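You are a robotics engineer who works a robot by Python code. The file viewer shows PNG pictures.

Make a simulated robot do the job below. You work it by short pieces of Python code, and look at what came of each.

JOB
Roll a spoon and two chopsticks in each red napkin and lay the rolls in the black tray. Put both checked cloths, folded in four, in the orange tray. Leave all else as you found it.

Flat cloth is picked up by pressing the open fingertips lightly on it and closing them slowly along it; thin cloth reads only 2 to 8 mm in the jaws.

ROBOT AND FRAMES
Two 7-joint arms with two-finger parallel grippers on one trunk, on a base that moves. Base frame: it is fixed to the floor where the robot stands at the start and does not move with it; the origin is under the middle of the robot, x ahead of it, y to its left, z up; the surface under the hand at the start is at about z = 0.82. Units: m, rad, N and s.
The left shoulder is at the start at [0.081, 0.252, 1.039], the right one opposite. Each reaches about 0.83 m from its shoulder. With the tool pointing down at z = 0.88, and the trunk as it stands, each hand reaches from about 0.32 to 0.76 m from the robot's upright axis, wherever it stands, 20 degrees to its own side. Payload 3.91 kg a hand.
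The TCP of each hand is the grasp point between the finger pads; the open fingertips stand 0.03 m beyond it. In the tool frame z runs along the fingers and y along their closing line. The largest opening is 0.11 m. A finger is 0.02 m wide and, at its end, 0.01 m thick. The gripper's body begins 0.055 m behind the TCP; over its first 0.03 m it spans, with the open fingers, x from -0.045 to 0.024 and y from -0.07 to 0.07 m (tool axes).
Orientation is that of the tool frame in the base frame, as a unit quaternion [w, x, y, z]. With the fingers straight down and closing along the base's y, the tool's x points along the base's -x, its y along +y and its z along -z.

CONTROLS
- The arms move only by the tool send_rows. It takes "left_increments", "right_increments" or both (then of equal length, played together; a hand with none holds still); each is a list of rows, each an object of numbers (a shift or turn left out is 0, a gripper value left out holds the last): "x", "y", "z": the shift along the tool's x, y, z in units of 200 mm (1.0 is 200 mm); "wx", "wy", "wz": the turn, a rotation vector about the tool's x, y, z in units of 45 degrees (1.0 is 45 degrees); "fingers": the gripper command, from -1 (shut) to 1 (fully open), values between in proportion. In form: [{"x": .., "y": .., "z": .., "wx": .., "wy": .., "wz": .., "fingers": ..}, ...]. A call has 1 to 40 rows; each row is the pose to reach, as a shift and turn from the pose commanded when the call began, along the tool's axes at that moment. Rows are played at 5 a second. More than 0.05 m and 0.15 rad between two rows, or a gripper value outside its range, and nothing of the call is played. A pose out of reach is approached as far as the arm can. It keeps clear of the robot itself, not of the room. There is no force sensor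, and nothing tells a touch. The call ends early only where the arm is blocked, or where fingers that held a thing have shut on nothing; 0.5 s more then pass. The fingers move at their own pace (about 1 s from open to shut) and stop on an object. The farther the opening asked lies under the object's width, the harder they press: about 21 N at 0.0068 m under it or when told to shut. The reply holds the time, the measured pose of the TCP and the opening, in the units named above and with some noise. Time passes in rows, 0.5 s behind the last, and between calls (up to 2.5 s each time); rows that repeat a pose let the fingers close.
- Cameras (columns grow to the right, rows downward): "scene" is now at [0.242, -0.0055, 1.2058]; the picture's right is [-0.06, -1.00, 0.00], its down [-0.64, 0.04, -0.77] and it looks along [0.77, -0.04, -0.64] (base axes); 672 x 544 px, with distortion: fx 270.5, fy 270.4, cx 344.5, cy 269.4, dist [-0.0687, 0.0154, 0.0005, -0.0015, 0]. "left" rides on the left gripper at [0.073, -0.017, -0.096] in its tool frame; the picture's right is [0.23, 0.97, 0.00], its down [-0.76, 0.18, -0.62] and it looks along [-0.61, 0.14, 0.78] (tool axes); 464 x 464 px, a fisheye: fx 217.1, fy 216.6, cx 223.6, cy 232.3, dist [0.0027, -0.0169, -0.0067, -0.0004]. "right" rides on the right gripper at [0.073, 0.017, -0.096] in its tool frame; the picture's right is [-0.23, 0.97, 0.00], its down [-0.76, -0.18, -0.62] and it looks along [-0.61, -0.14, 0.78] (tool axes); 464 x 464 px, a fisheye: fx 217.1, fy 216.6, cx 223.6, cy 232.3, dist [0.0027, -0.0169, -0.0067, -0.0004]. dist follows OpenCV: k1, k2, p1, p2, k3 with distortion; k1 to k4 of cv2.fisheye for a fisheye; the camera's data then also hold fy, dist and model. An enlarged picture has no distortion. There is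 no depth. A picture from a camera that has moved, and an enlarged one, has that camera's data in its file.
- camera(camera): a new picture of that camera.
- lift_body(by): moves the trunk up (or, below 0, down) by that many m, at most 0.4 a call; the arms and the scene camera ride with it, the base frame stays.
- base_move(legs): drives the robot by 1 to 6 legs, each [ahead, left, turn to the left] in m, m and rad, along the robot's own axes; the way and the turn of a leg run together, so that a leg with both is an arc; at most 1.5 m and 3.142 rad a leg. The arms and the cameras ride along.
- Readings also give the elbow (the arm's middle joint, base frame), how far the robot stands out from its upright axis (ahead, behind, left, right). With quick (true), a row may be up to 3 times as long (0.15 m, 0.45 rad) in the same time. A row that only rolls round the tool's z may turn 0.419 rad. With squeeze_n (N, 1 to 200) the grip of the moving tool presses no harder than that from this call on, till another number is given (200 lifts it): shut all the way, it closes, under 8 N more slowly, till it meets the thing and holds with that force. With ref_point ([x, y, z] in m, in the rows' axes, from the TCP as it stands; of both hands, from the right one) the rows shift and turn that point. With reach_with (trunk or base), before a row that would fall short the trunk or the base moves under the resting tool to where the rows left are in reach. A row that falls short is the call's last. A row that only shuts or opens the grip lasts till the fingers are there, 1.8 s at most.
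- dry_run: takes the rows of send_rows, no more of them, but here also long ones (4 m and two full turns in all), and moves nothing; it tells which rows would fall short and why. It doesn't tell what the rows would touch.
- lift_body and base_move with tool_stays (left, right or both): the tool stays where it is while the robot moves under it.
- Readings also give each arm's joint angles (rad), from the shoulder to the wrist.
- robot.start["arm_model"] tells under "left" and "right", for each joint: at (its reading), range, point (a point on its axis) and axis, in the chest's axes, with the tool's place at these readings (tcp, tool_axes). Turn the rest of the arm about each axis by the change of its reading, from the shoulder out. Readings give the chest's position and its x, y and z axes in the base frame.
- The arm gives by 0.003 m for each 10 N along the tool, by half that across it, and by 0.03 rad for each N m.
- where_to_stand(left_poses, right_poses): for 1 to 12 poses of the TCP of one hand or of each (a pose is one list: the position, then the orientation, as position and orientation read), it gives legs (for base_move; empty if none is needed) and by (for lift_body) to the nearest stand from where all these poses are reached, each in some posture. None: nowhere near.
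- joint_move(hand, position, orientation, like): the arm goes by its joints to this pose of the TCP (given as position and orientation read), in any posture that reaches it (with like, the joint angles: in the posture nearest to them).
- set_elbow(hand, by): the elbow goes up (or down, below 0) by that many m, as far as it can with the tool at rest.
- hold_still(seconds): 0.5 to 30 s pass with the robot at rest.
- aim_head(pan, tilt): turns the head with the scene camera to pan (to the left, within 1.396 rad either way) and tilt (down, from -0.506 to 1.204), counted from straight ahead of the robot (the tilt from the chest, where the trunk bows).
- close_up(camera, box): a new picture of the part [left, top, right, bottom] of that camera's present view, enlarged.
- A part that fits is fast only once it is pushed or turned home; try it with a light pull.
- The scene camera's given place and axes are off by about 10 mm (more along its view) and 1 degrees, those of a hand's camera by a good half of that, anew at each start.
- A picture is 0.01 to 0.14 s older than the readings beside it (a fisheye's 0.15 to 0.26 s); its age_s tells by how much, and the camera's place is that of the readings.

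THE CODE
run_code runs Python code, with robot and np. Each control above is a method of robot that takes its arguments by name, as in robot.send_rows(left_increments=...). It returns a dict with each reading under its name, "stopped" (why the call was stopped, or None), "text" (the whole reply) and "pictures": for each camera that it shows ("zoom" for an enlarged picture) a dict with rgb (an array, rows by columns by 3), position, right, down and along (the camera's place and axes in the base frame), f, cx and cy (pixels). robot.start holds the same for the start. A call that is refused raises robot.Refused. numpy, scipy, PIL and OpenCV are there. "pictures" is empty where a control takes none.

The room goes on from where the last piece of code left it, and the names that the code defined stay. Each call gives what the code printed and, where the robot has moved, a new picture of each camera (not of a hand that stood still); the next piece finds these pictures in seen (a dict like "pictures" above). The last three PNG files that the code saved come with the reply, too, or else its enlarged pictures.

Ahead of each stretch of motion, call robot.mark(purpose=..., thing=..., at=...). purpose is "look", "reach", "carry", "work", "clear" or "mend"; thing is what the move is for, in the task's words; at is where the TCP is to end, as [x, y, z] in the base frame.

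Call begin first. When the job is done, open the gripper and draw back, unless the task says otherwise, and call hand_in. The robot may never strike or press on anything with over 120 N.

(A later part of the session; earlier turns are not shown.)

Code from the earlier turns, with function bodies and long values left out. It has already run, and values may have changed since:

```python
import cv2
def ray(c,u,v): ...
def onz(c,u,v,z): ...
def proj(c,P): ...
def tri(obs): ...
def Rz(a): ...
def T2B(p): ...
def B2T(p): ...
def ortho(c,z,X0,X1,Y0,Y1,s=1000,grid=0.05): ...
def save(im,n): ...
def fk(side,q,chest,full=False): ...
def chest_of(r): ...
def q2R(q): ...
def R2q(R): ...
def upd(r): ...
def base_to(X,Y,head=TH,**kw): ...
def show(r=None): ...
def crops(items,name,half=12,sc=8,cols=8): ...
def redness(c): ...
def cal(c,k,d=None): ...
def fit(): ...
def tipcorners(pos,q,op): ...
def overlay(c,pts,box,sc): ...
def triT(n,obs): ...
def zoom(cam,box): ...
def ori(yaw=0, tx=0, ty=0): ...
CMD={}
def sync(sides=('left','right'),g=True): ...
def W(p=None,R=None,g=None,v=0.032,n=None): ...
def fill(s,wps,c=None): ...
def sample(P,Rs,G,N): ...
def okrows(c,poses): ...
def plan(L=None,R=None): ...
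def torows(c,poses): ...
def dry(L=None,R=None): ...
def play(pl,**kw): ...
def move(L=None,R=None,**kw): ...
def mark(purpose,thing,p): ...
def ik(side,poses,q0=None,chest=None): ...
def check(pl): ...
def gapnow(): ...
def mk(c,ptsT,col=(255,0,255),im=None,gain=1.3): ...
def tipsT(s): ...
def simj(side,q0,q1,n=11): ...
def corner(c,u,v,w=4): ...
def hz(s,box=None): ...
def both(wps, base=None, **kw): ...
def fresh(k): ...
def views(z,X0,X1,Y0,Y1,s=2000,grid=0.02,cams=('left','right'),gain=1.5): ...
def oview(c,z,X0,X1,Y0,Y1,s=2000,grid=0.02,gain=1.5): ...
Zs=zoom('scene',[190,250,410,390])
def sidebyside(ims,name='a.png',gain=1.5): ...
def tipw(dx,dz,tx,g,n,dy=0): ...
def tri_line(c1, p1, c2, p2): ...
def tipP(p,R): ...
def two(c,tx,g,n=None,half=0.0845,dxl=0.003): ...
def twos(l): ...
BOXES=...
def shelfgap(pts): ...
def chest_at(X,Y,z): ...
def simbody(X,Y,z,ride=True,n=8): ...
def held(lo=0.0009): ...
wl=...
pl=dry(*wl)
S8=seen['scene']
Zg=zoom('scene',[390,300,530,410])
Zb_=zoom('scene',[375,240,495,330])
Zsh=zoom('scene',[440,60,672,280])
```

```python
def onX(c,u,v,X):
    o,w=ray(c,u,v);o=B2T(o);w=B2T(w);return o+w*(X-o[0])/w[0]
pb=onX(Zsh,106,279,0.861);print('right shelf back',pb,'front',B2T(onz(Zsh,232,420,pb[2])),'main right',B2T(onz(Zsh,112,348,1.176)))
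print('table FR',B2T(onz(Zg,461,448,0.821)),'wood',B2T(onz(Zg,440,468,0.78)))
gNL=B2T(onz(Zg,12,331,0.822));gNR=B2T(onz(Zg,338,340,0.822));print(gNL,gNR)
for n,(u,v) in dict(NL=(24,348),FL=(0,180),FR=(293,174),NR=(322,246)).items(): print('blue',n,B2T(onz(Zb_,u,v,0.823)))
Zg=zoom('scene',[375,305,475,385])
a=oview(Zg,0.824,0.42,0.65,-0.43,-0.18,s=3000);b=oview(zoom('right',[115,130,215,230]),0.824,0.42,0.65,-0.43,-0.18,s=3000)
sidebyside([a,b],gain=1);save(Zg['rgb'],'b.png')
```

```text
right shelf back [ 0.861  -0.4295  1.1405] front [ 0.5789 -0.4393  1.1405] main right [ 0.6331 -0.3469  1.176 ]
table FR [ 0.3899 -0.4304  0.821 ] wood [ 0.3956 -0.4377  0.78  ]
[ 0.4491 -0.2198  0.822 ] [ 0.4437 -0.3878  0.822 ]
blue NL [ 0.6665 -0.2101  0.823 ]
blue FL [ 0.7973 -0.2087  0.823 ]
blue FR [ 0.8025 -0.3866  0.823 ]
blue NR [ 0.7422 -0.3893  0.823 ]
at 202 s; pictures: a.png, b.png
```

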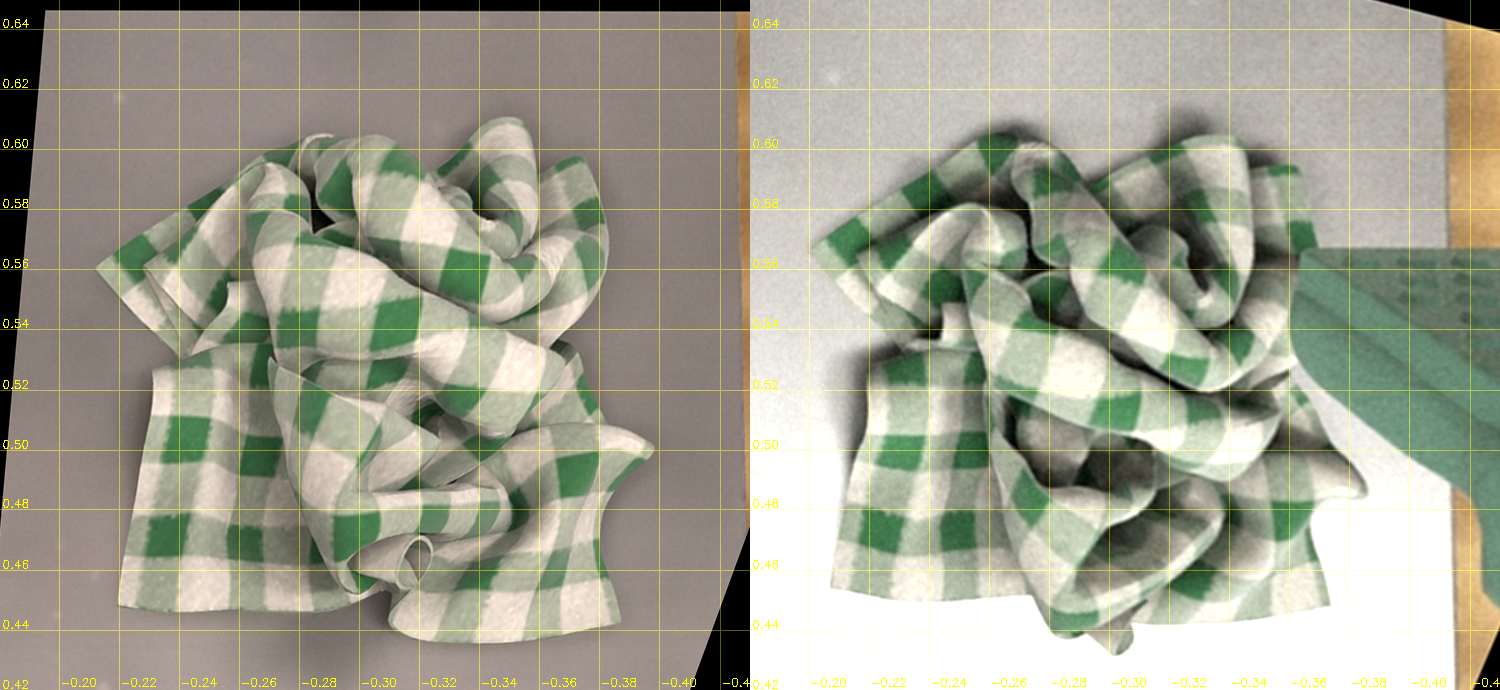

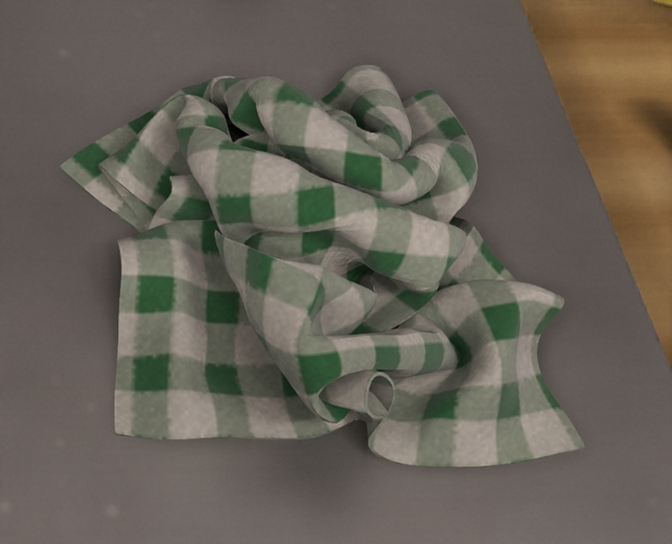

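```python
BOXES.append((np.array([0.570,-1.4,1.12]),np.array([0.95,-0.425,1.22])))
BOXES[0]=(np.array([0.618,-0.355,1.158]),np.array([0.95,0.49,1.178]))
mark("reach","green checked cloth",[0.461,-0.20,0.90])
Lw=[W([0.50,-0.06,1.27],ori(-105,8),0.04),W([0.47,-0.18,1.10],ori(-135),0.03)]
Rw=[W([0.49,-0.30,1.27],ori(-150,8),0.04),W([0.45,-0.41,1.11],ori(-225),0.03)]
pl=dry(Lw,Rw);check(pl);r=play(pl);show()
simbody(0.057,-0.098,1.07,True)
```

```text
22 rows: every row is in reach
left ik err 0.0002 shelf gap min 0.109 at row 21 end q [ 1.75 -0.01 -1.49  1.41  1.58 -1.66 -0.93] elbow [0.397 0.119 1.263]
right ik err 0.0001 shelf gap min 0.074 at row 21 end q [ 1.86  1.09 -1.59  2.   -1.47  1.64  1.69] elbow [ 0.238 -0.633  1.277]
left err mm [-0.1 -1.1 -0.1] rad 0.005 open 0.0311
right err mm [-0.2 -1.8  0.6] rad 0.003 open 0.0301
t 206.9 base [ 0.0569 -0.098 ] head -0.006 chest [ 0.0431 -0.099   1.2566] trunk [-0.507, 0.007]
left [ 0.4699 -0.1811  1.0999] z [-0. -0. -1.] y [ 0.7  -0.71  0.  ] open 0.0311 elb [0.395 0.119 1.282] q [1.813, -0.007, -1.567, 1.41, 1.656, -1.585, -0.935]
right [ 0.4498 -0.4118  1.1106] z [ 0. -0. -1.] y [-0.71 -0.71  0.  ] open 0.0301 elb [ 0.235 -0.633  1.294] q [1.983, 1.091, -1.735, 2.005, -1.442, 1.578, 1.684]
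left gaps [0.109 0.101 0.098 0.085 0.079 0.077 0.081 0.09 ] q [ 2.14  0.01 -1.45  1.66  1.59 -1.69 -0.7 ] err 0.000 elbow [0.46 0.13 1.07]
right gaps [0.073 0.071 0.071 0.071 0.071 0.071 0.071 0.071] q [ 2.27  1.24 -1.54  2.26 -1.43  1.67  1.81] err 0.000 elbow [ 0.27 -0.66  1.08]
at 207 s; pictures: scene, right, left
```

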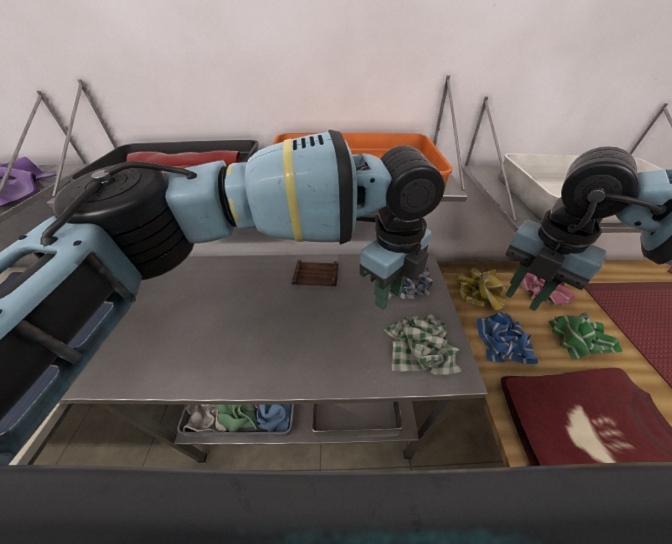

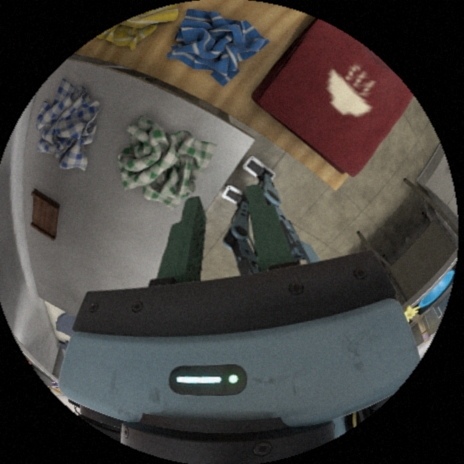

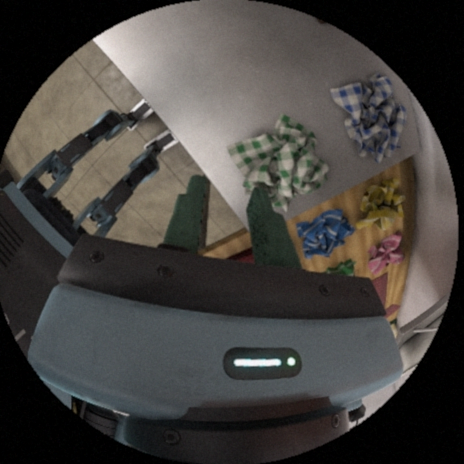

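```python
mark("reach","green checked cloth",[0.463,-0.229,0.872])
r=upd(robot.lift_body(by=-0.15));sync()
pl=dry([W([0.463,-0.228,0.873],ori(-135),0.03)],[W([0.445,-0.43,0.91],ori(-225),0.03)]);check(pl);r=play(pl);show();gapnow()
sidebyside([oview(zoom('left',[130,80,330,280]),0.824,0.41,0.55,-0.30,-0.16,s=4000),oview(zoom('right',[120,80,320,280]),0.823,0.41,0.55,-0.43,-0.29,s=4000)],gain=1)
```

```text
3 rows: every row is in reach
left ik err 0.0000 shelf gap min 0.105 at row 0 end q [ 1.78 -0.15 -1.34  1.51  1.23 -1.82 -0.78] elbow [0.437 0.073 0.998]
right ik err 0.0000 shelf gap min 0.072 at row 0 end q [ 1.58  1.24 -0.96  2.25 -1.62  1.77  1.74] elbow [ 0.246 -0.659  1.042]
left err mm [-0.  -0.2 -1. ] rad 0.012 open 0.0311
right err mm [ 0.4 -0.3 -0.4] rad 0.007 open 0.0301
t 210.3 base [ 0.0569 -0.098 ] head -0.006 chest [ 0.108  -0.0996  1.1037] trunk [-0.357, 0.157]
left [ 0.463  -0.2282  0.872 ] z [-0.01  0.01 -1.  ] y [ 0.7  -0.71 -0.01] open 0.0311 elb [0.447 0.078 1.035] q [1.909, -0.129, -1.473, 1.494, 1.382, -1.681, -0.75]
right [ 0.4454 -0.4303  0.9096] z [ 0.01  0.   -1.  ] y [-0.71 -0.71 -0.01] open 0.0301 elb [ 0.244 -0.661  1.051] q [1.641, 1.253, -1.031, 2.251, -1.618, 1.728, 1.735]
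shelf gaps [np.float64(0.12), np.float64(0.077)]
at 210 s; pictures: scene, right, left, a.png
```

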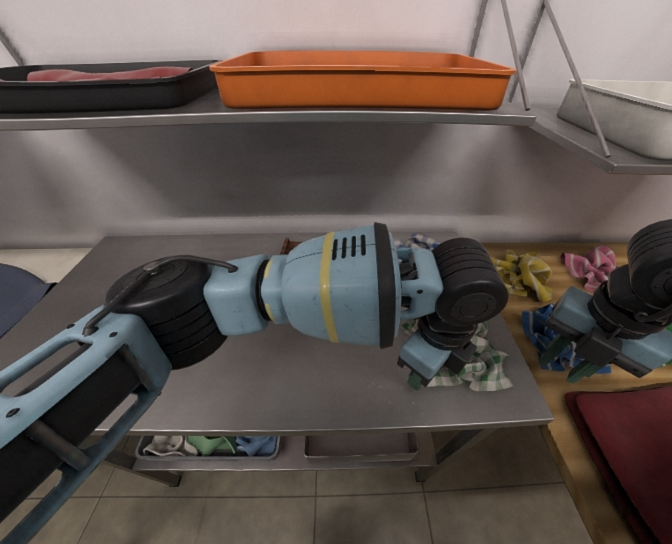

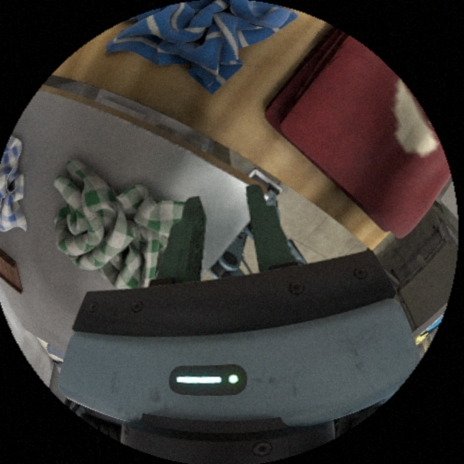

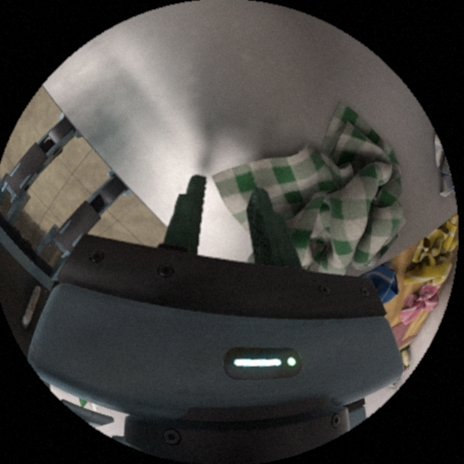

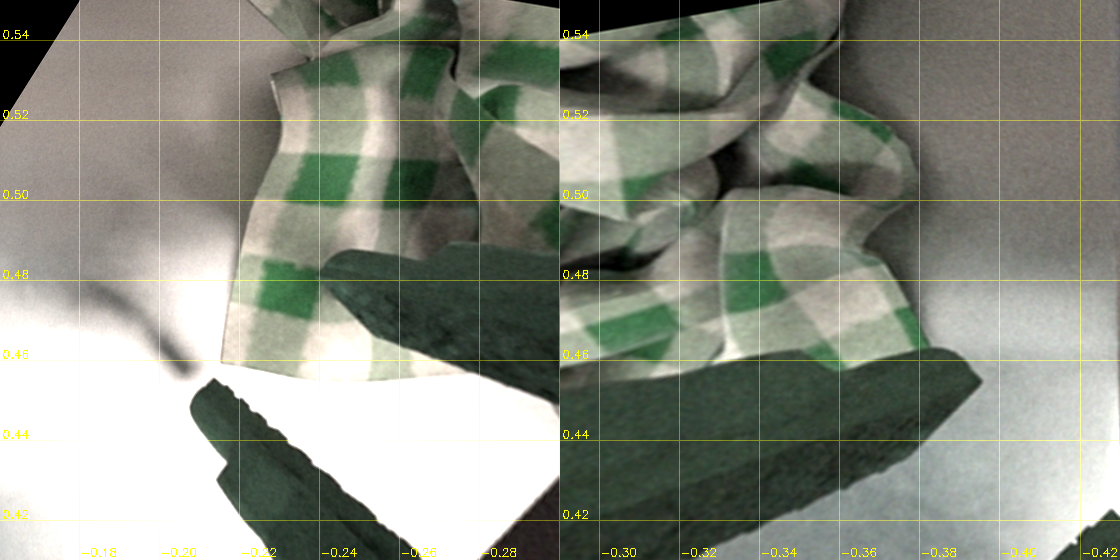

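```python
ZC={'left':0.854,'right':0.8525}
def pinchw(s,corner,d,yaw,op=0.03,ov=0.007,zc=None,R=None):
    d=np.r_[np.array(d,float)/np.linalg.norm(d),0];z=zc or ZC[s]
    p=np.r_[corner[:2],z]+d*(ov+op/2);R=ori(yaw) if R is None else R
    return [W(p+[0,0,0.006],R,op,n=3),W(p+[0,0,-0.002],R,op,n=2),W(p+d*0.008+[0,0,-0.0018],R,0.0,n=6),W(n=1)]
w=pinchw('left',[0.4595,-0.2155],[0.68,-0.73],-137)
mark("reach","green checked cloth",w[2]['p'])
r=move(w)
if r['left_opening']>0.0008:
    mark("work","green checked cloth",[0.475,-0.175,0.885])
    r=move([W([0.479,-0.228,0.872],n=2),W([0.475,-0.175,0.885],n=4)],[W(n=2),W([0.45,-0.39,0.885],n=4)])
show()
sidebyside([hz('left',[130,80,330,280])['rgb'],oview(zoom('right',[120,80,320,280]),0.823,0.41,0.55,-0.43,-0.29,s=4000,gain=1)],gain=1.5)
```

```text
left err mm [-0.1  0.4  1.9] rad 0.006 open 0.0016
left err mm [ 0.3  0.  -0.9] rad 0.006 open 0.0016
right err mm [-0.2 -0.8 -0.3] rad 0.006 open 0.0301
t 215.4 base [ 0.0569 -0.098 ] head -0.008 chest [ 0.1079 -0.0996  1.1036] trunk [-0.357, 0.157]
left [ 0.4753 -0.175   0.8841] z [-0.01  0.   -1.  ] y [ 0.68 -0.73 -0.  ] open 0.0016 elb [0.455 0.131 1.035] q [1.911, 0.03, -1.433, 1.648, 1.396, -1.716, -0.796]
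right [ 0.4498 -0.3908  0.8847] z [ 0.  0. -1.] y [-0.71 -0.71 -0.01] open 0.0301 elb [ 0.275 -0.642  1.028] q [1.607, 1.129, -1.073, 2.258, -1.7, 1.728, 1.847]
at 215 s; pictures: scene, right, left, a.png
```

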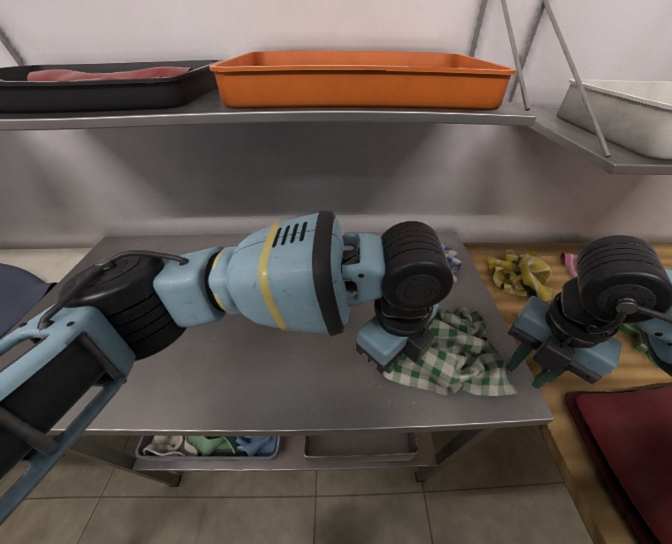

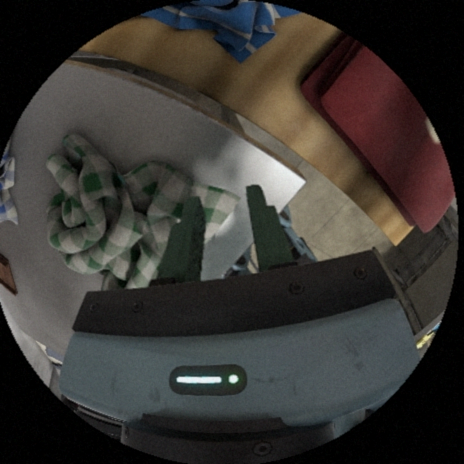

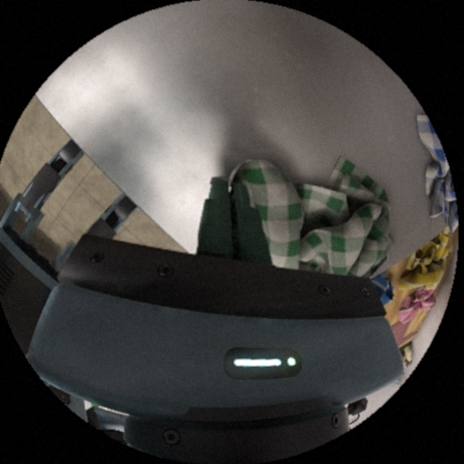

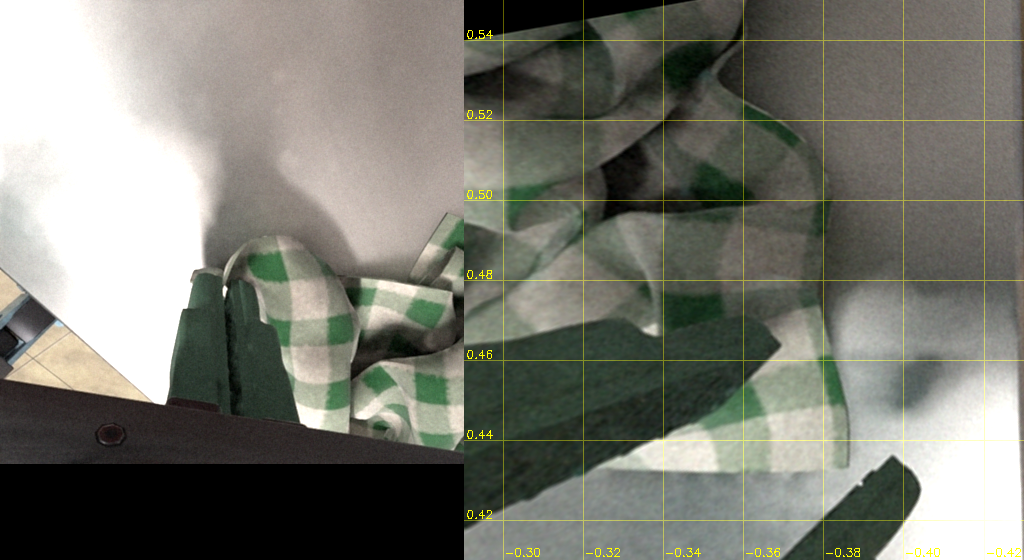

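```python
w=pinchw('right',[0.4335,-0.386],[0.69,0.72],-224)
mark("reach","green checked cloth",w[2]['p'])
r=move(None,w);show()
sidebyside([hz('right',[130,100,330,280])['rgb']])
```

```text
right err mm [ 0.3 -0.6  2.7] rad 0.009 open 0.0036
t 223.1 base [ 0.0569 -0.098 ] head -0.008 chest [ 0.1074 -0.0994  1.1037] trunk [-0.357, 0.157]
left [ 0.4748 -0.1746  0.8843] z [-0.01  0.   -1.  ] y [ 0.68 -0.73 -0.  ] open 0.0016 elb [0.455 0.131 1.035] q [1.911, 0.03, -1.433, 1.648, 1.396, -1.716, -0.794]
right [ 0.4545 -0.3649  0.8534] z [ 0.01  0.01 -1.  ] y [-0.7  -0.72 -0.01] open 0.0036 elb [ 0.293 -0.627  1.007] q [1.559, 1.044, -1.119, 2.238, -1.794, 1.703, 1.881]
at 223 s; pictures: scene, right, a.png
```

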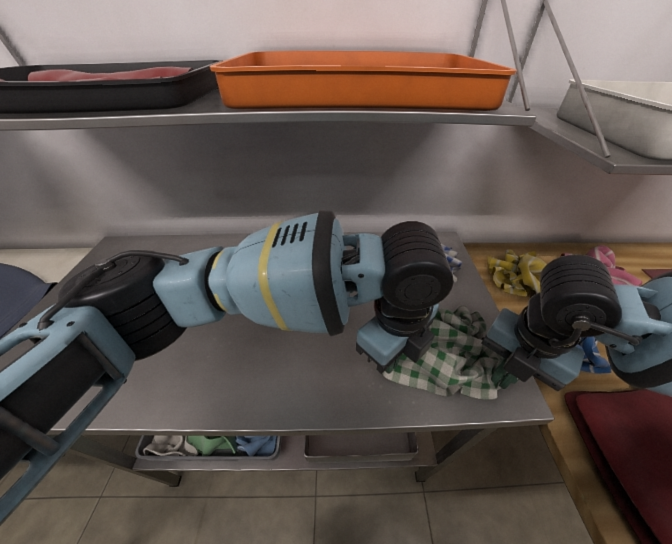

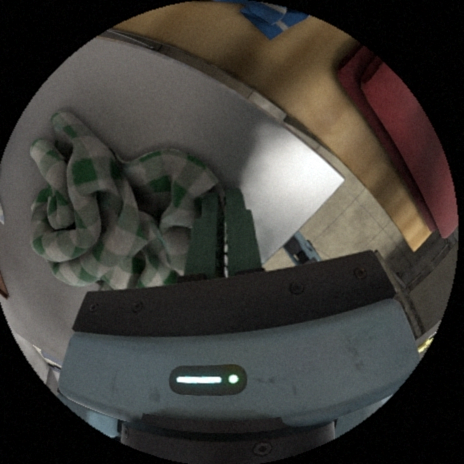

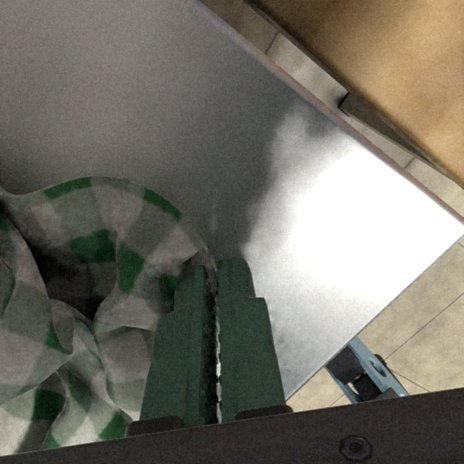

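```python
def pair(X,Y,zt,half,tx=0,g=0.0,n=None,yl=-135,yr=-225,v=0.032,gr=None):
    Rl=ori(yl,tx);Rr=ori(yr,tx)
    return W(tipP([X+0.003,Y+half,zt+0.0015],Rl),Rl,g,v=v,n=n),W(tipP([X-0.003,Y-half,zt],Rr),Rr,g if gr is None else gr,v=v,n=n)
def pairs(l,**kw):
    z=[pair(*a,**kw) for a in l];return [a for a,b in z],[b for a,b in z]
mark("work","green checked cloth",[0.51,0.08,1.19])
wl=pairs([(0.47,-0.245,0.91,0.105,3),(0.49,-0.13,1.06,0.115,15),(0.52,-0.04,1.17,0.12,28)])
pl=dry(*wl);check(pl);r=play(pl);show()
sidebyside([zoom('scene',[130,60,430,400])['rgb']],gain=1.3)
```

```text
15 rows: every row is in reach
left ik err 0.0002 shelf gap min 0.085 at row 4 end q [ 2.43  0.67 -1.05  1.96  1.62 -2.01 -1.08] elbow [0.384 0.337 1.198]
right ik err 0.0002 shelf gap min 0.072 at row 10 end q [ 2.46  0.32 -1.11  1.82 -1.59  2.01  2.24] elbow [ 0.421 -0.434  1.221]
left err mm [ 1.5 -0.6 -0.4] rad 0.003 open 0.0016
right err mm [ 0.4 -1.   0.3] rad 0.004 open 0.0025
t 226.6 base [ 0.0569 -0.098 ] head -0.008 chest [ 0.108  -0.0994  1.1026] trunk [-0.357, 0.157]
left [0.5104 0.0794 1.1976] z [ 0.47 -0.   -0.88] y [ 0.62 -0.71  0.33] open 0.0016 elb [0.361 0.349 1.228] q [2.594, 0.719, -1.258, 1.955, 1.696, -1.866, -1.1]
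right [ 0.5034 -0.161   1.1968] z [ 0.47  0.   -0.88] y [-0.62 -0.71 -0.33] open 0.0025 elb [ 0.391 -0.453  1.266] q [2.653, 0.391, -1.332, 1.817, -1.443, 1.806, 2.229]
at 227 s; pictures: scene, right, left, a.png
```

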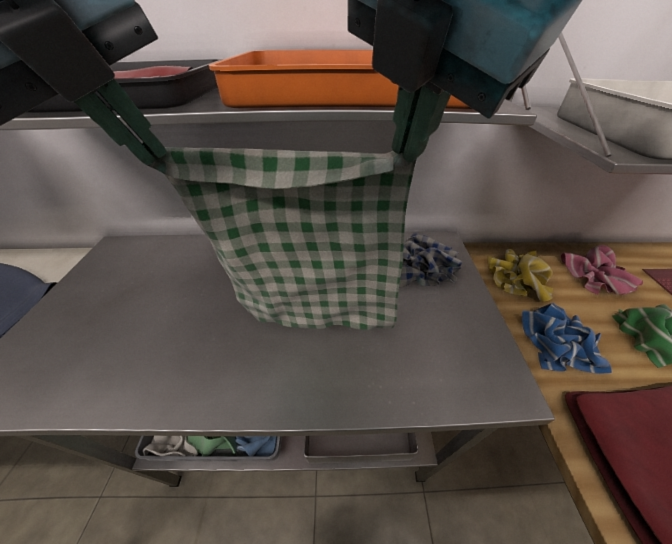

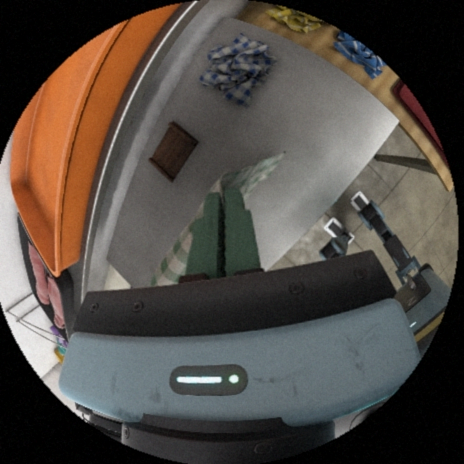

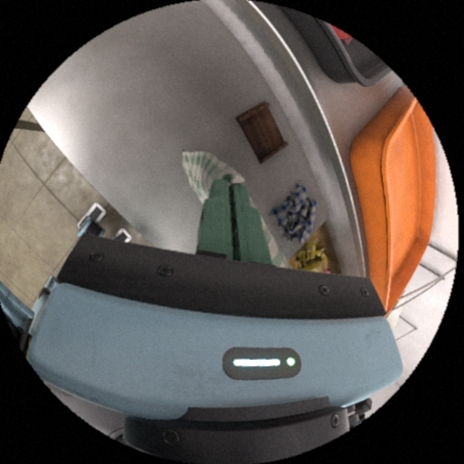

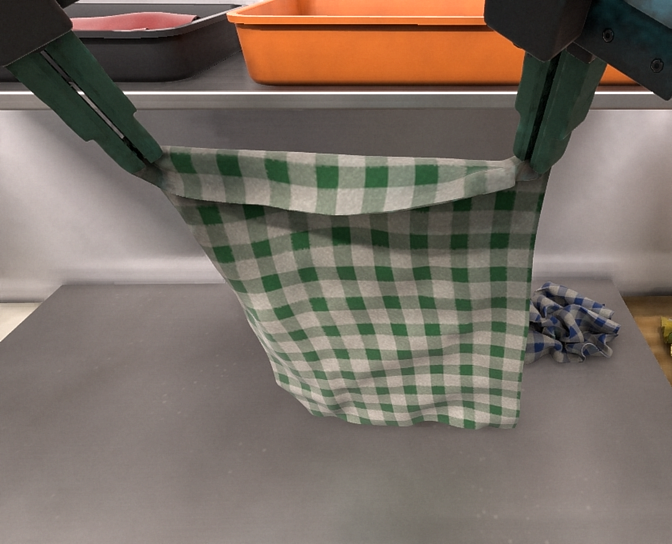

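```python
cS=fresh('scene');cL=fresh('left');cR=fresh('right')
Zh=zoom('scene',[200,230,420,350])
def vview(c,X,Y0,Y1,z0,z1,s=2000):
    H=int((z1-z0)*s);Wd=int((Y1-Y0)*s);zz=z1-(np.arange(H)+.5)/s;yy=Y1-(np.arange(Wd)+.5)/s
    ZZ,YY=np.meshgrid(zz,yy,indexing='ij');uv=proj(c,T2B(np.stack([np.full(ZZ.size,X),YY.ravel(),ZZ.ravel()],1))).astype(np.float32).reshape(H,Wd,2)
    im=np.clip(cv2.remap(np.ascontiguousarray(c['rgb']),uv[...,0],uv[...,1],cv2.INTER_CUBIC)*1.5,0,255).astype(np.uint8)
    for z in np.arange(np.ceil(z0/.05)*.05,z1,.05): cv2.putText(im,'-%.2f'%z,(0,int((z1-z)*s)+4),0,.4,(255,255,0),1)
    for y in np.arange(np.ceil(Y0/.05)*.05,Y1,.05): cv2.putText(im,'|%.2f'%y,(int((Y1-y)*s)-2,H-4),0,.4,(255,255,0),1)
    return im
triT('BR',[(cS,394,326),(cR,286,152)]);triT('BL',[(cS,238,301),(cL,184,152)])
sidebyside([vview(zoom('scene',[130,120,430,360]),0.522,-0.22,0.14,0.82,1.2,1800),(Zh['rgb']*1.4).clip(0,255),(zoom('left',[165,135,265,215])['rgb']*1.4).clip(0,255)],gain=1)
```

```text
BR [ 0.5364 -0.1893  0.8676] [0.0037, 0.0037]
BL [0.5685 0.0776 0.8935] [0.0, 0.0]
at 229 s; pictures: a.png
```

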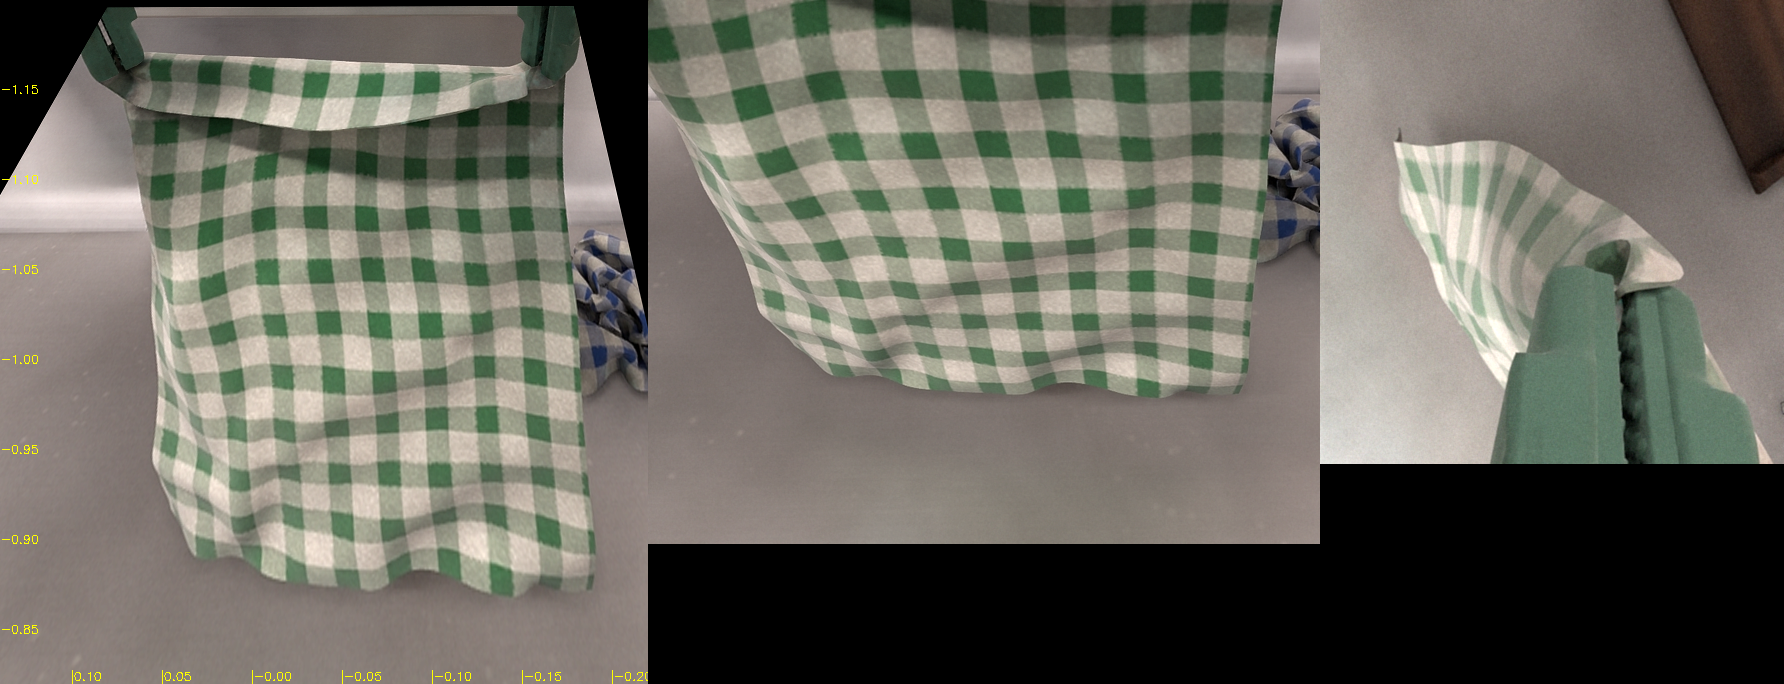

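```python
mark("work","green checked cloth",[0.64,0.11,0.95])
r=base_to(0.0,-0.02);sync();show()
wl=pairs([(0.40,0.0,1.155,0.121,15),(0.36,-0.02,1.10,0.122,8),(0.36,-0.02,1.0,0.122,5),(0.44,-0.02,0.935,0.122,15),(0.56,-0.02,0.915,0.122,28),(0.645,-0.02,0.915,0.122,35)],v=0.026)
pl=dry(*wl);check(pl);r=play(pl);show();gapnow()
Zs=zoom('scene',[200,240,480,420]);save(Zs['rgb'],'b.png');save(oview(Zs,0.823,0.36,0.70,-0.22,0.18,s=2000,gain=1.3),'a.png')
```

```text
t 230.7 base [-0.0049 -0.0231] head -0.001 chest [ 0.051  -0.0225  1.1027] trunk [-0.357, 0.157]
left [0.4522 0.1593 1.1972] z [ 0.47  0.01 -0.88] y [ 0.63 -0.7   0.33] open 0.0016 elb [0.3   0.428 1.228] q [2.594, 0.721, -1.258, 1.955, 1.696, -1.866, -1.1]
right [ 0.4467 -0.0822  1.1969] z [ 0.47  0.01 -0.88] y [-0.62 -0.71 -0.34] open 0.0025 elb [ 0.335 -0.375  1.266] q [2.653, 0.394, -1.332, 1.824, -1.447, 1.803, 2.232]
23 rows: right hand would fall short: row 2, 3, 4 (row 2: the arm would meet the robot's body; short by 0.009 m and 0.035 rad; another posture of the arm reaches the last pose; with reach_with the robot looks for a place from which the rows are in reach)
left ik err 0.0000 shelf gap min 0.064 at row 22 end q [ 2.15  0.53 -1.63  1.68  1.04 -1.31 -1.11] elbow [0.371 0.371 1.107]
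right ik err 0.0000 shelf gap min 0.070 at row 22 end q [ 2.17  0.52 -1.65  1.71 -2.1   1.31  2.06] elbow [ 0.372 -0.414  1.11 ]
left err mm [-217.2   31.7  250. ] rad 0.280 open 0.0016
right err mm [-209.5   39.1  251.6] rad 0.245 open 0.0025
t: 231.7
left_position: [0.3927, -0.1864, 1.1911]
left_orientation: [0.113, 0.986, 0.017, 0.12]
left_opening: 0.0016
left_joint angles: [2.601, 0.646, -1.234, 1.95, 1.874, -1.923, -0.97]
left_elbow: [0.506, 0.0829, 1.2369]
right_position: [0.2317, -0.3597, 1.1912]
right_orientation: [-0.005, 0.707, -0.683, 0.182]
right_opening: 0.0025
right_joint angles: [2.641, 0.452, -1.288, 1.876, -1.302, 1.854, 2.269]
right_elbow: [-0.028, -0.513, 1.2611]
right hand out of reach, approached as far as the arm can: row 2 (row 2: the arm would meet the robot's body; short by 0.009 m and 0.035 rad)
left joints allow a turn about the tool's z of: [1.92, -4.014]
right joints allow a turn about the tool's z of: [0.175, -5.236]
trunk travel left (down, up): [-0.357, 0.157]
robot x, y, heading: [-0.0194, -0.0134, -0.757]
stands out: [0.46, 0.3, 0.5, 0.44]
chest position: [0.022, -0.0509, 1.1027]
chest axes: [[0.629, -0.5915, -0.5044], [0.685, 0.7285, -0.0001], [0.3676, -0.3455, 0.8634]]
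head pan, tilt: [0.0, 0.75]
Traceback (most recent call last):
  File "code67", line 4, in <module>
    pl=dry(*wl);check(pl);r=play(pl);show();gapnow()
                            ~~~~^^^^
  File "code10", line 58, in play
    print(r['text']);sync(list(pl));raise RuntimeError('move ended short')
                                    ^^^^^^^^^^^^^^^^^^^^^^^^^^^^^^^^^^^^^^
RuntimeError: move ended short
at 232 s; pictures: scene, right, left
```

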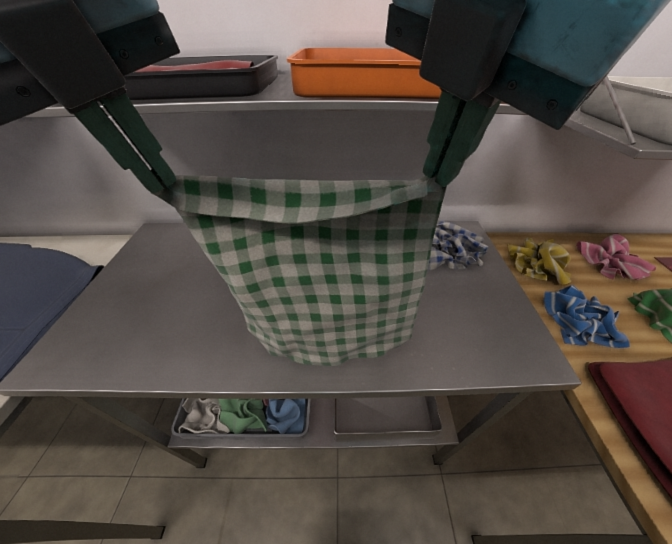

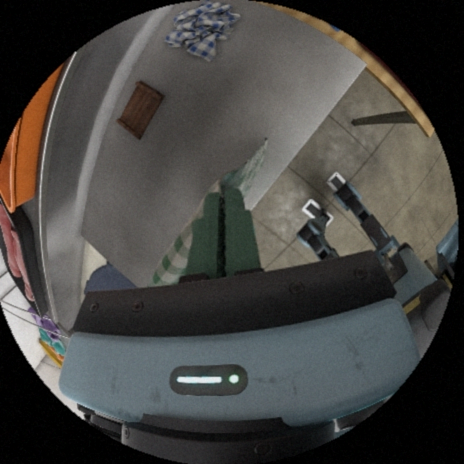

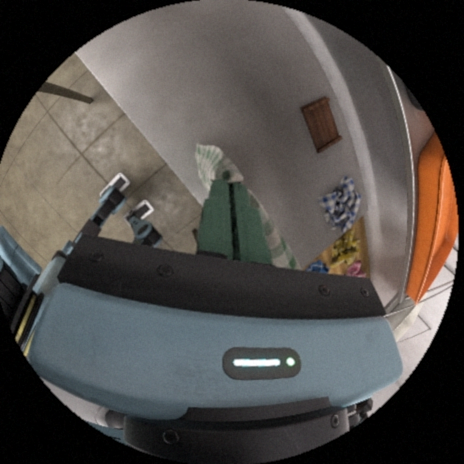

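```python
def dry(L=None,R=None):
    pl=plan(L,R);n=len(next(iter(pl.values())));idx=np.unique(np.linspace(0,n-1,min(n,40)).round().astype(int))
    r=robot.dry_run(**{s+'_increments':torows(CMD[s],[o[i] for i in idx]) for s,o in pl.items()});print(n,'rows:',r['text'])
    if 'every row is in reach' not in r['text']: raise RuntimeError('dry run falls short')
    return pl
def go(L=None,R=None,mingap=0.008,**kw):
    pl=dry(L,R)
    for s,o in pl.items():
        gp=[shelfgap(x[2]) for x in ik(s,o)];print(s,'min shelf gap %.3f'%min(gp))
        if min(gp)<mingap: raise RuntimeError('too near a shelf')
    return play(pl,**kw)
show()
wl=pairs([(0.415,-0.018,1.152,0.121,10),(0.362,-0.023,1.11,0.122,0),(0.36,-0.023,1.0,0.122,0),(0.44,-0.023,0.935,0.122,12),(0.56,-0.023,0.915,0.122,25),(0.645,-0.023,0.915,0.122,32)],v=0.026)
r=go(*wl);show();gapnow()
Zs=zoom('scene',[200,240,480,420]);save(Zs['rgb'],'b.png');save(oview(Zs,0.823,0.36,0.70,-0.22,0.18,s=2000,gain=1.3),'a.png')
```

```text
t 231.7 base [-0.0049 -0.0231] head -0.001 chest [ 0.0509 -0.022   1.1027] trunk [-0.357, 0.157]
left [0.4136 0.1337 1.1911] z [ 0.33  0.01 -0.95] y [ 0.67 -0.7   0.23] open 0.0016 elb [0.311 0.407 1.237] q [2.601, 0.646, -1.234, 1.95, 1.874, -1.923, -0.97]
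right [ 0.4153 -0.1029  1.1912] z [ 0.36  0.01 -0.93] y [-0.66 -0.71 -0.26] open 0.0025 elb [ 0.331 -0.393  1.261] q [2.641, 0.452, -1.288, 1.876, -1.302, 1.854, 2.269]
23 rows: every row is in reach
left min shelf gap 0.053
right min shelf gap 0.058
left err mm [ 1.4 -2.4 -0. ] rad 0.009 open 0.0016
right err mm [-0.2 -0.8 -0.5] rad 0.005 open 0.0025
t 239.4 base [-0.0049 -0.023 ] head -0.001 chest [ 0.0512 -0.022   1.1022] trunk [-0.357, 0.157]
left [0.6335 0.0966 0.9419] z [ 0.53 -0.01 -0.85] y [ 0.59 -0.71  0.38] open 0.0016 elb [0.374 0.363 1.113] q [2.176, 0.497, -1.641, 1.628, 1.122, -1.3, -1.155]
right [ 0.6259 -0.1458  0.9399] z [ 0.53 -0.   -0.85] y [-0.6  -0.71 -0.37] open 0.0025 elb [ 0.372 -0.412  1.118] q [2.196, 0.517, -1.672, 1.669, -2.019, 1.302, 2.023]
shelf gaps [np.float64(0.051), np.float64(0.058)]
at 240 s; pictures: scene, right, left, b.png, a.png
```

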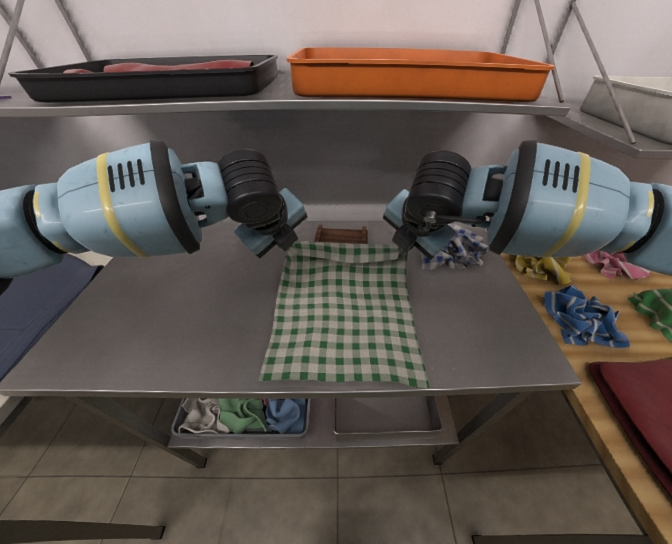

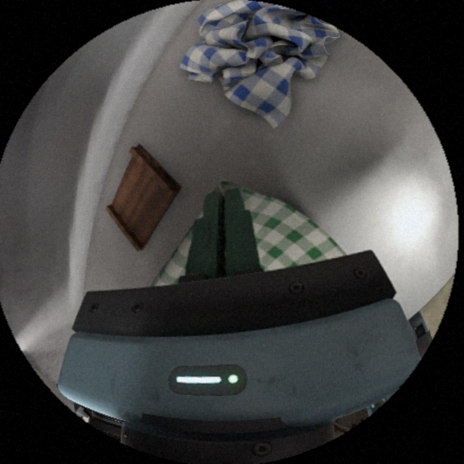

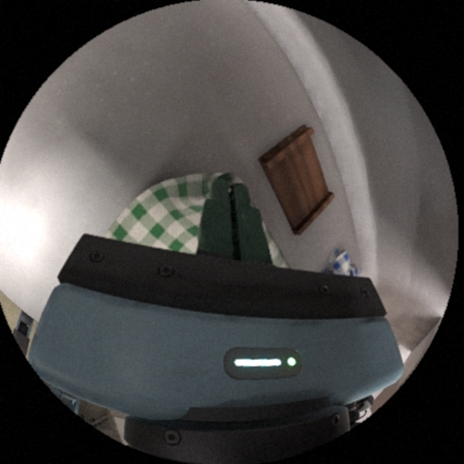

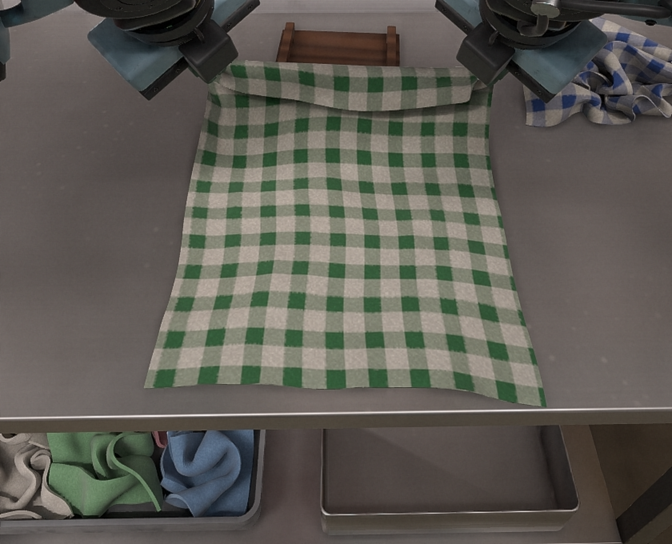

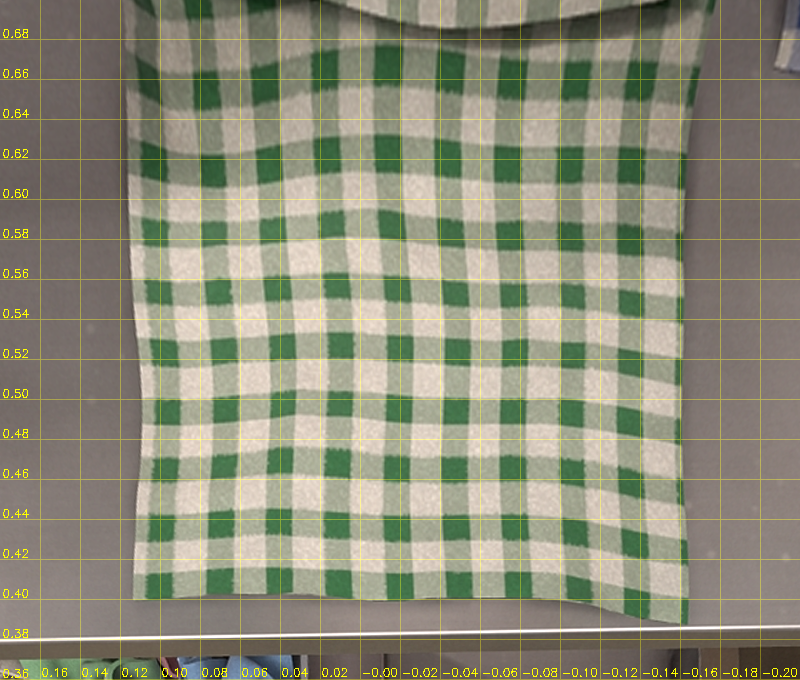

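```python
mark("work","green checked cloth",[0.44,0.10,0.872])
yc=-0.021
wl=pairs([(0.664,yc,0.915,0.121,32,0,2),(0.625,yc,0.936,0.120,30,0,2),(0.56,yc,0.942,0.119,24,0,3),(0.495,yc,0.912,0.119,14,0,3),(0.455,yc,0.872,0.119,5,0,3),(0.44,yc,0.848,0.119,0,0,2)])
r=go(*wl);show()
Zs=zoom('scene',[220,260,460,420]);save(Zs['rgb'],'b.png')
sidebyside([oview(zoom('left',[130,80,330,280]),0.824,0.38,0.52,0.04,0.16,s=4000),oview(zoom('right',[130,80,330,280]),0.823,0.38,0.52,-0.21,-0.09,s=4000),oview(Zs,0.823,0.36,0.64,-0.22,0.18,s=2000,gain=1.3)],gain=1)
```

```text
15 rows: every row is in reach
left min shelf gap 0.037
right min shelf gap 0.043
left err mm [ 0.4 -1.4  0.3] rad 0.009 open 0.0016
right err mm [-0.7 -1.5  0. ] rad 0.007 open 0.0025
t 243.2 base [-0.005 -0.023] head -0.001 chest [ 0.051  -0.0219  1.1022] trunk [-0.357, 0.157]
left [0.4434 0.0966 0.8798] z [ 0.   -0.01 -1.  ] y [ 0.71 -0.71  0.01] open 0.0016 elb [0.359 0.395 1.09 ] q [2.101, 0.604, -1.641, 1.995, 1.541, -1.497, -0.965]
right [ 0.4363 -0.1415  0.878 ] z [-0.   -0.01 -1.  ] y [-0.71 -0.71  0.01] open 0.0025 elb [ 0.359 -0.438  1.093] q [2.112, 0.604, -1.66, 2.016, -1.592, 1.497, 2.197]
at 243 s; pictures: scene, right, left, b.png, a.png
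```

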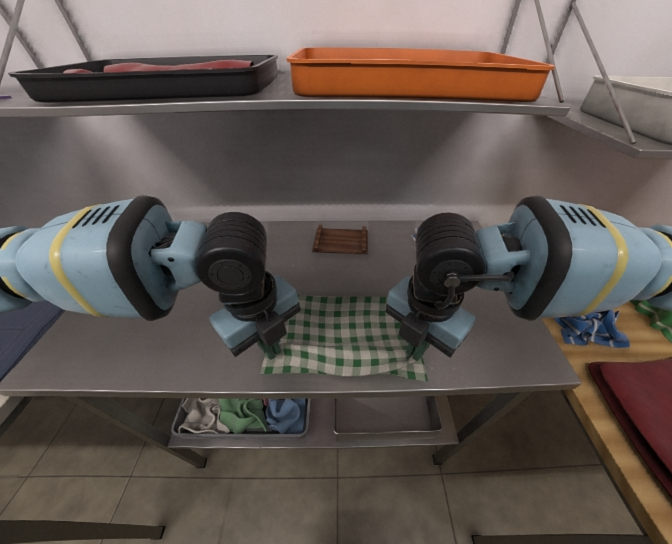

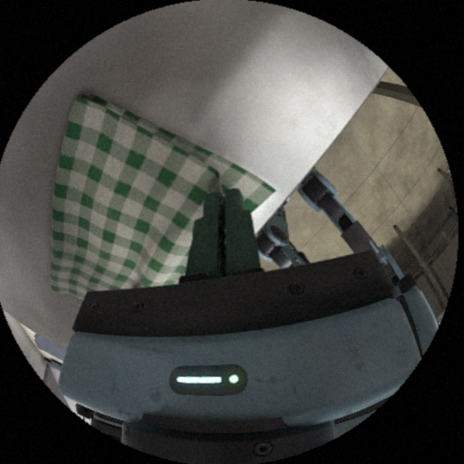

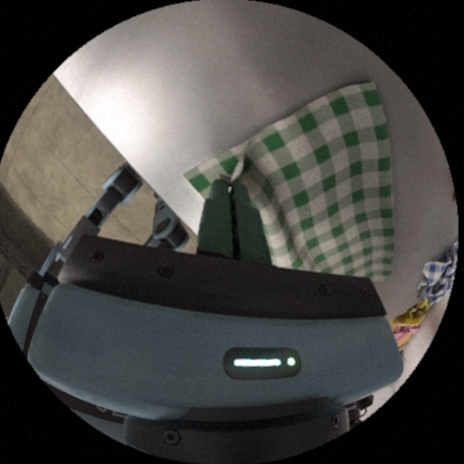

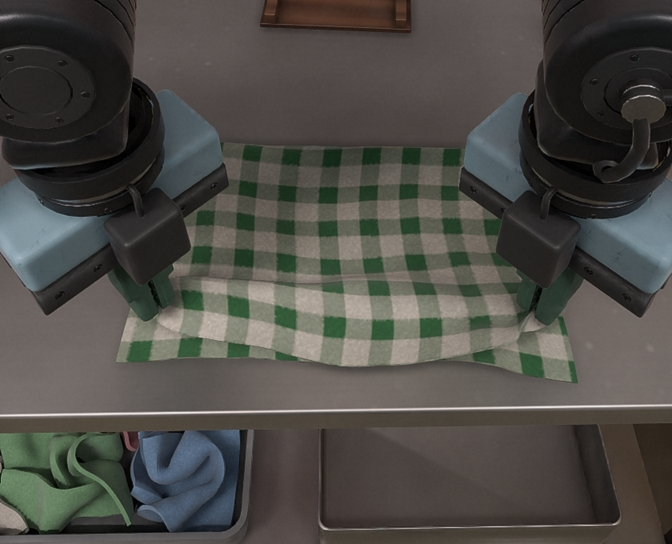

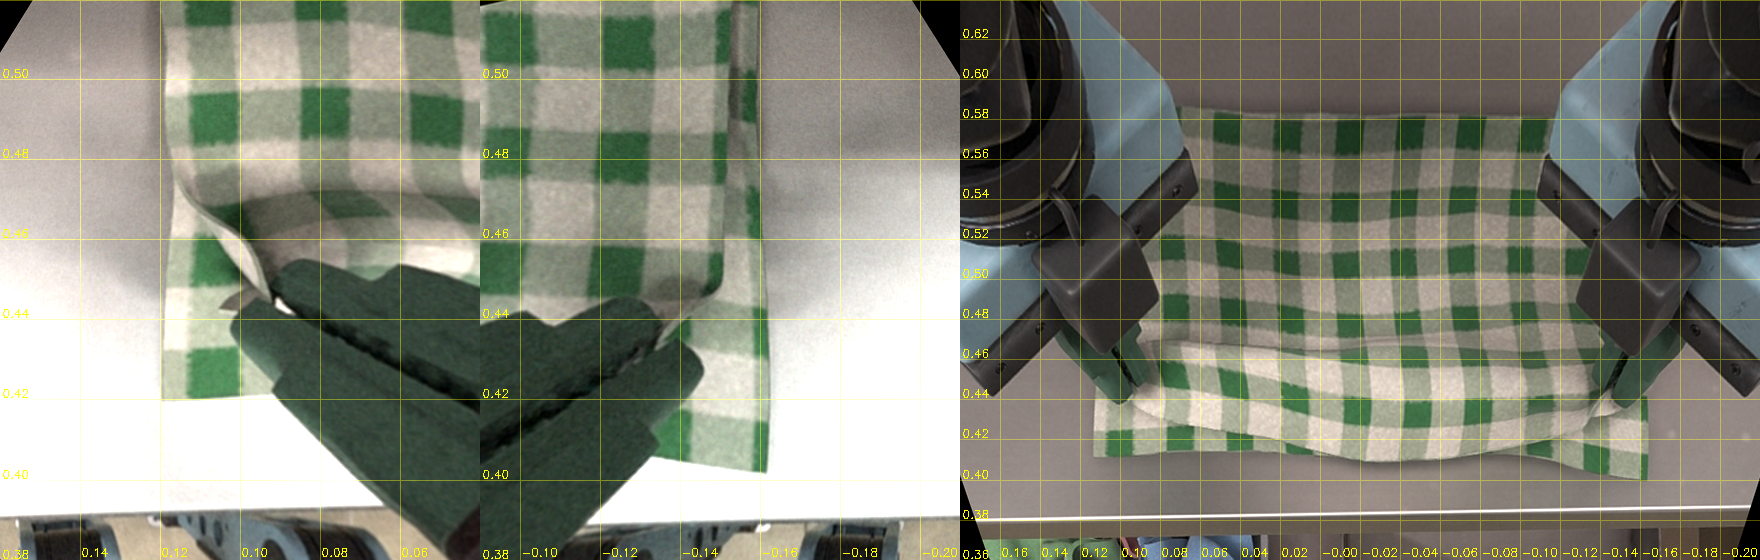

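```python
mark("work","green checked cloth",[0.440,0.097,0.857])
r=move([W([0.440,0.097,0.8575],n=3),W([0.433,0.104,0.857],None,0.03,n=4),W([0.435,0.104,0.90],n=3)],
       [W([0.425,-0.140,0.856],n=3),W([0.418,-0.147,0.8555],None,0.03,n=4),W([0.425,-0.147,0.90],n=3)]);show()
Zs=zoom('scene',[220,260,460,420]);save(Zs['rgb'],'b.png')
sidebyside([oview(zoom('left',[130,80,330,280]),0.824,0.38,0.52,0.04,0.16,s=4000),oview(zoom('right',[130,80,330,280]),0.823,0.38,0.52,-0.21,-0.09,s=4000),oview(Zs,0.823,0.36,0.64,-0.22,0.18,s=2000,gain=1.3)],gain=1)
```

```text
left err mm [ 0.5 -1.3  0.4] rad 0.011 open 0.0301
right err mm [-0.6 -1.3  0. ] rad 0.007 open 0.0295
t 245.7 base [-0.005 -0.023] head -0.001 chest [ 0.0511 -0.022   1.1022] trunk [-0.357, 0.157]
left [0.4355 0.1027 0.9004] z [ 0.   -0.01 -1.  ] y [ 0.7  -0.71  0.01] open 0.0301 elb [0.354 0.403 1.097] q [2.122, 0.632, -1.6, 2.039, 1.576, -1.538, -0.955]
right [ 0.4244 -0.1483  0.9   ] z [-0.   -0.01 -1.  ] y [-0.71 -0.71  0.01] open 0.0295 elb [ 0.354 -0.447  1.101] q [2.138, 0.637, -1.62, 2.073, -1.555, 1.539, 2.222]
at 246 s; pictures: scene, right, left, b.png, a.png
```

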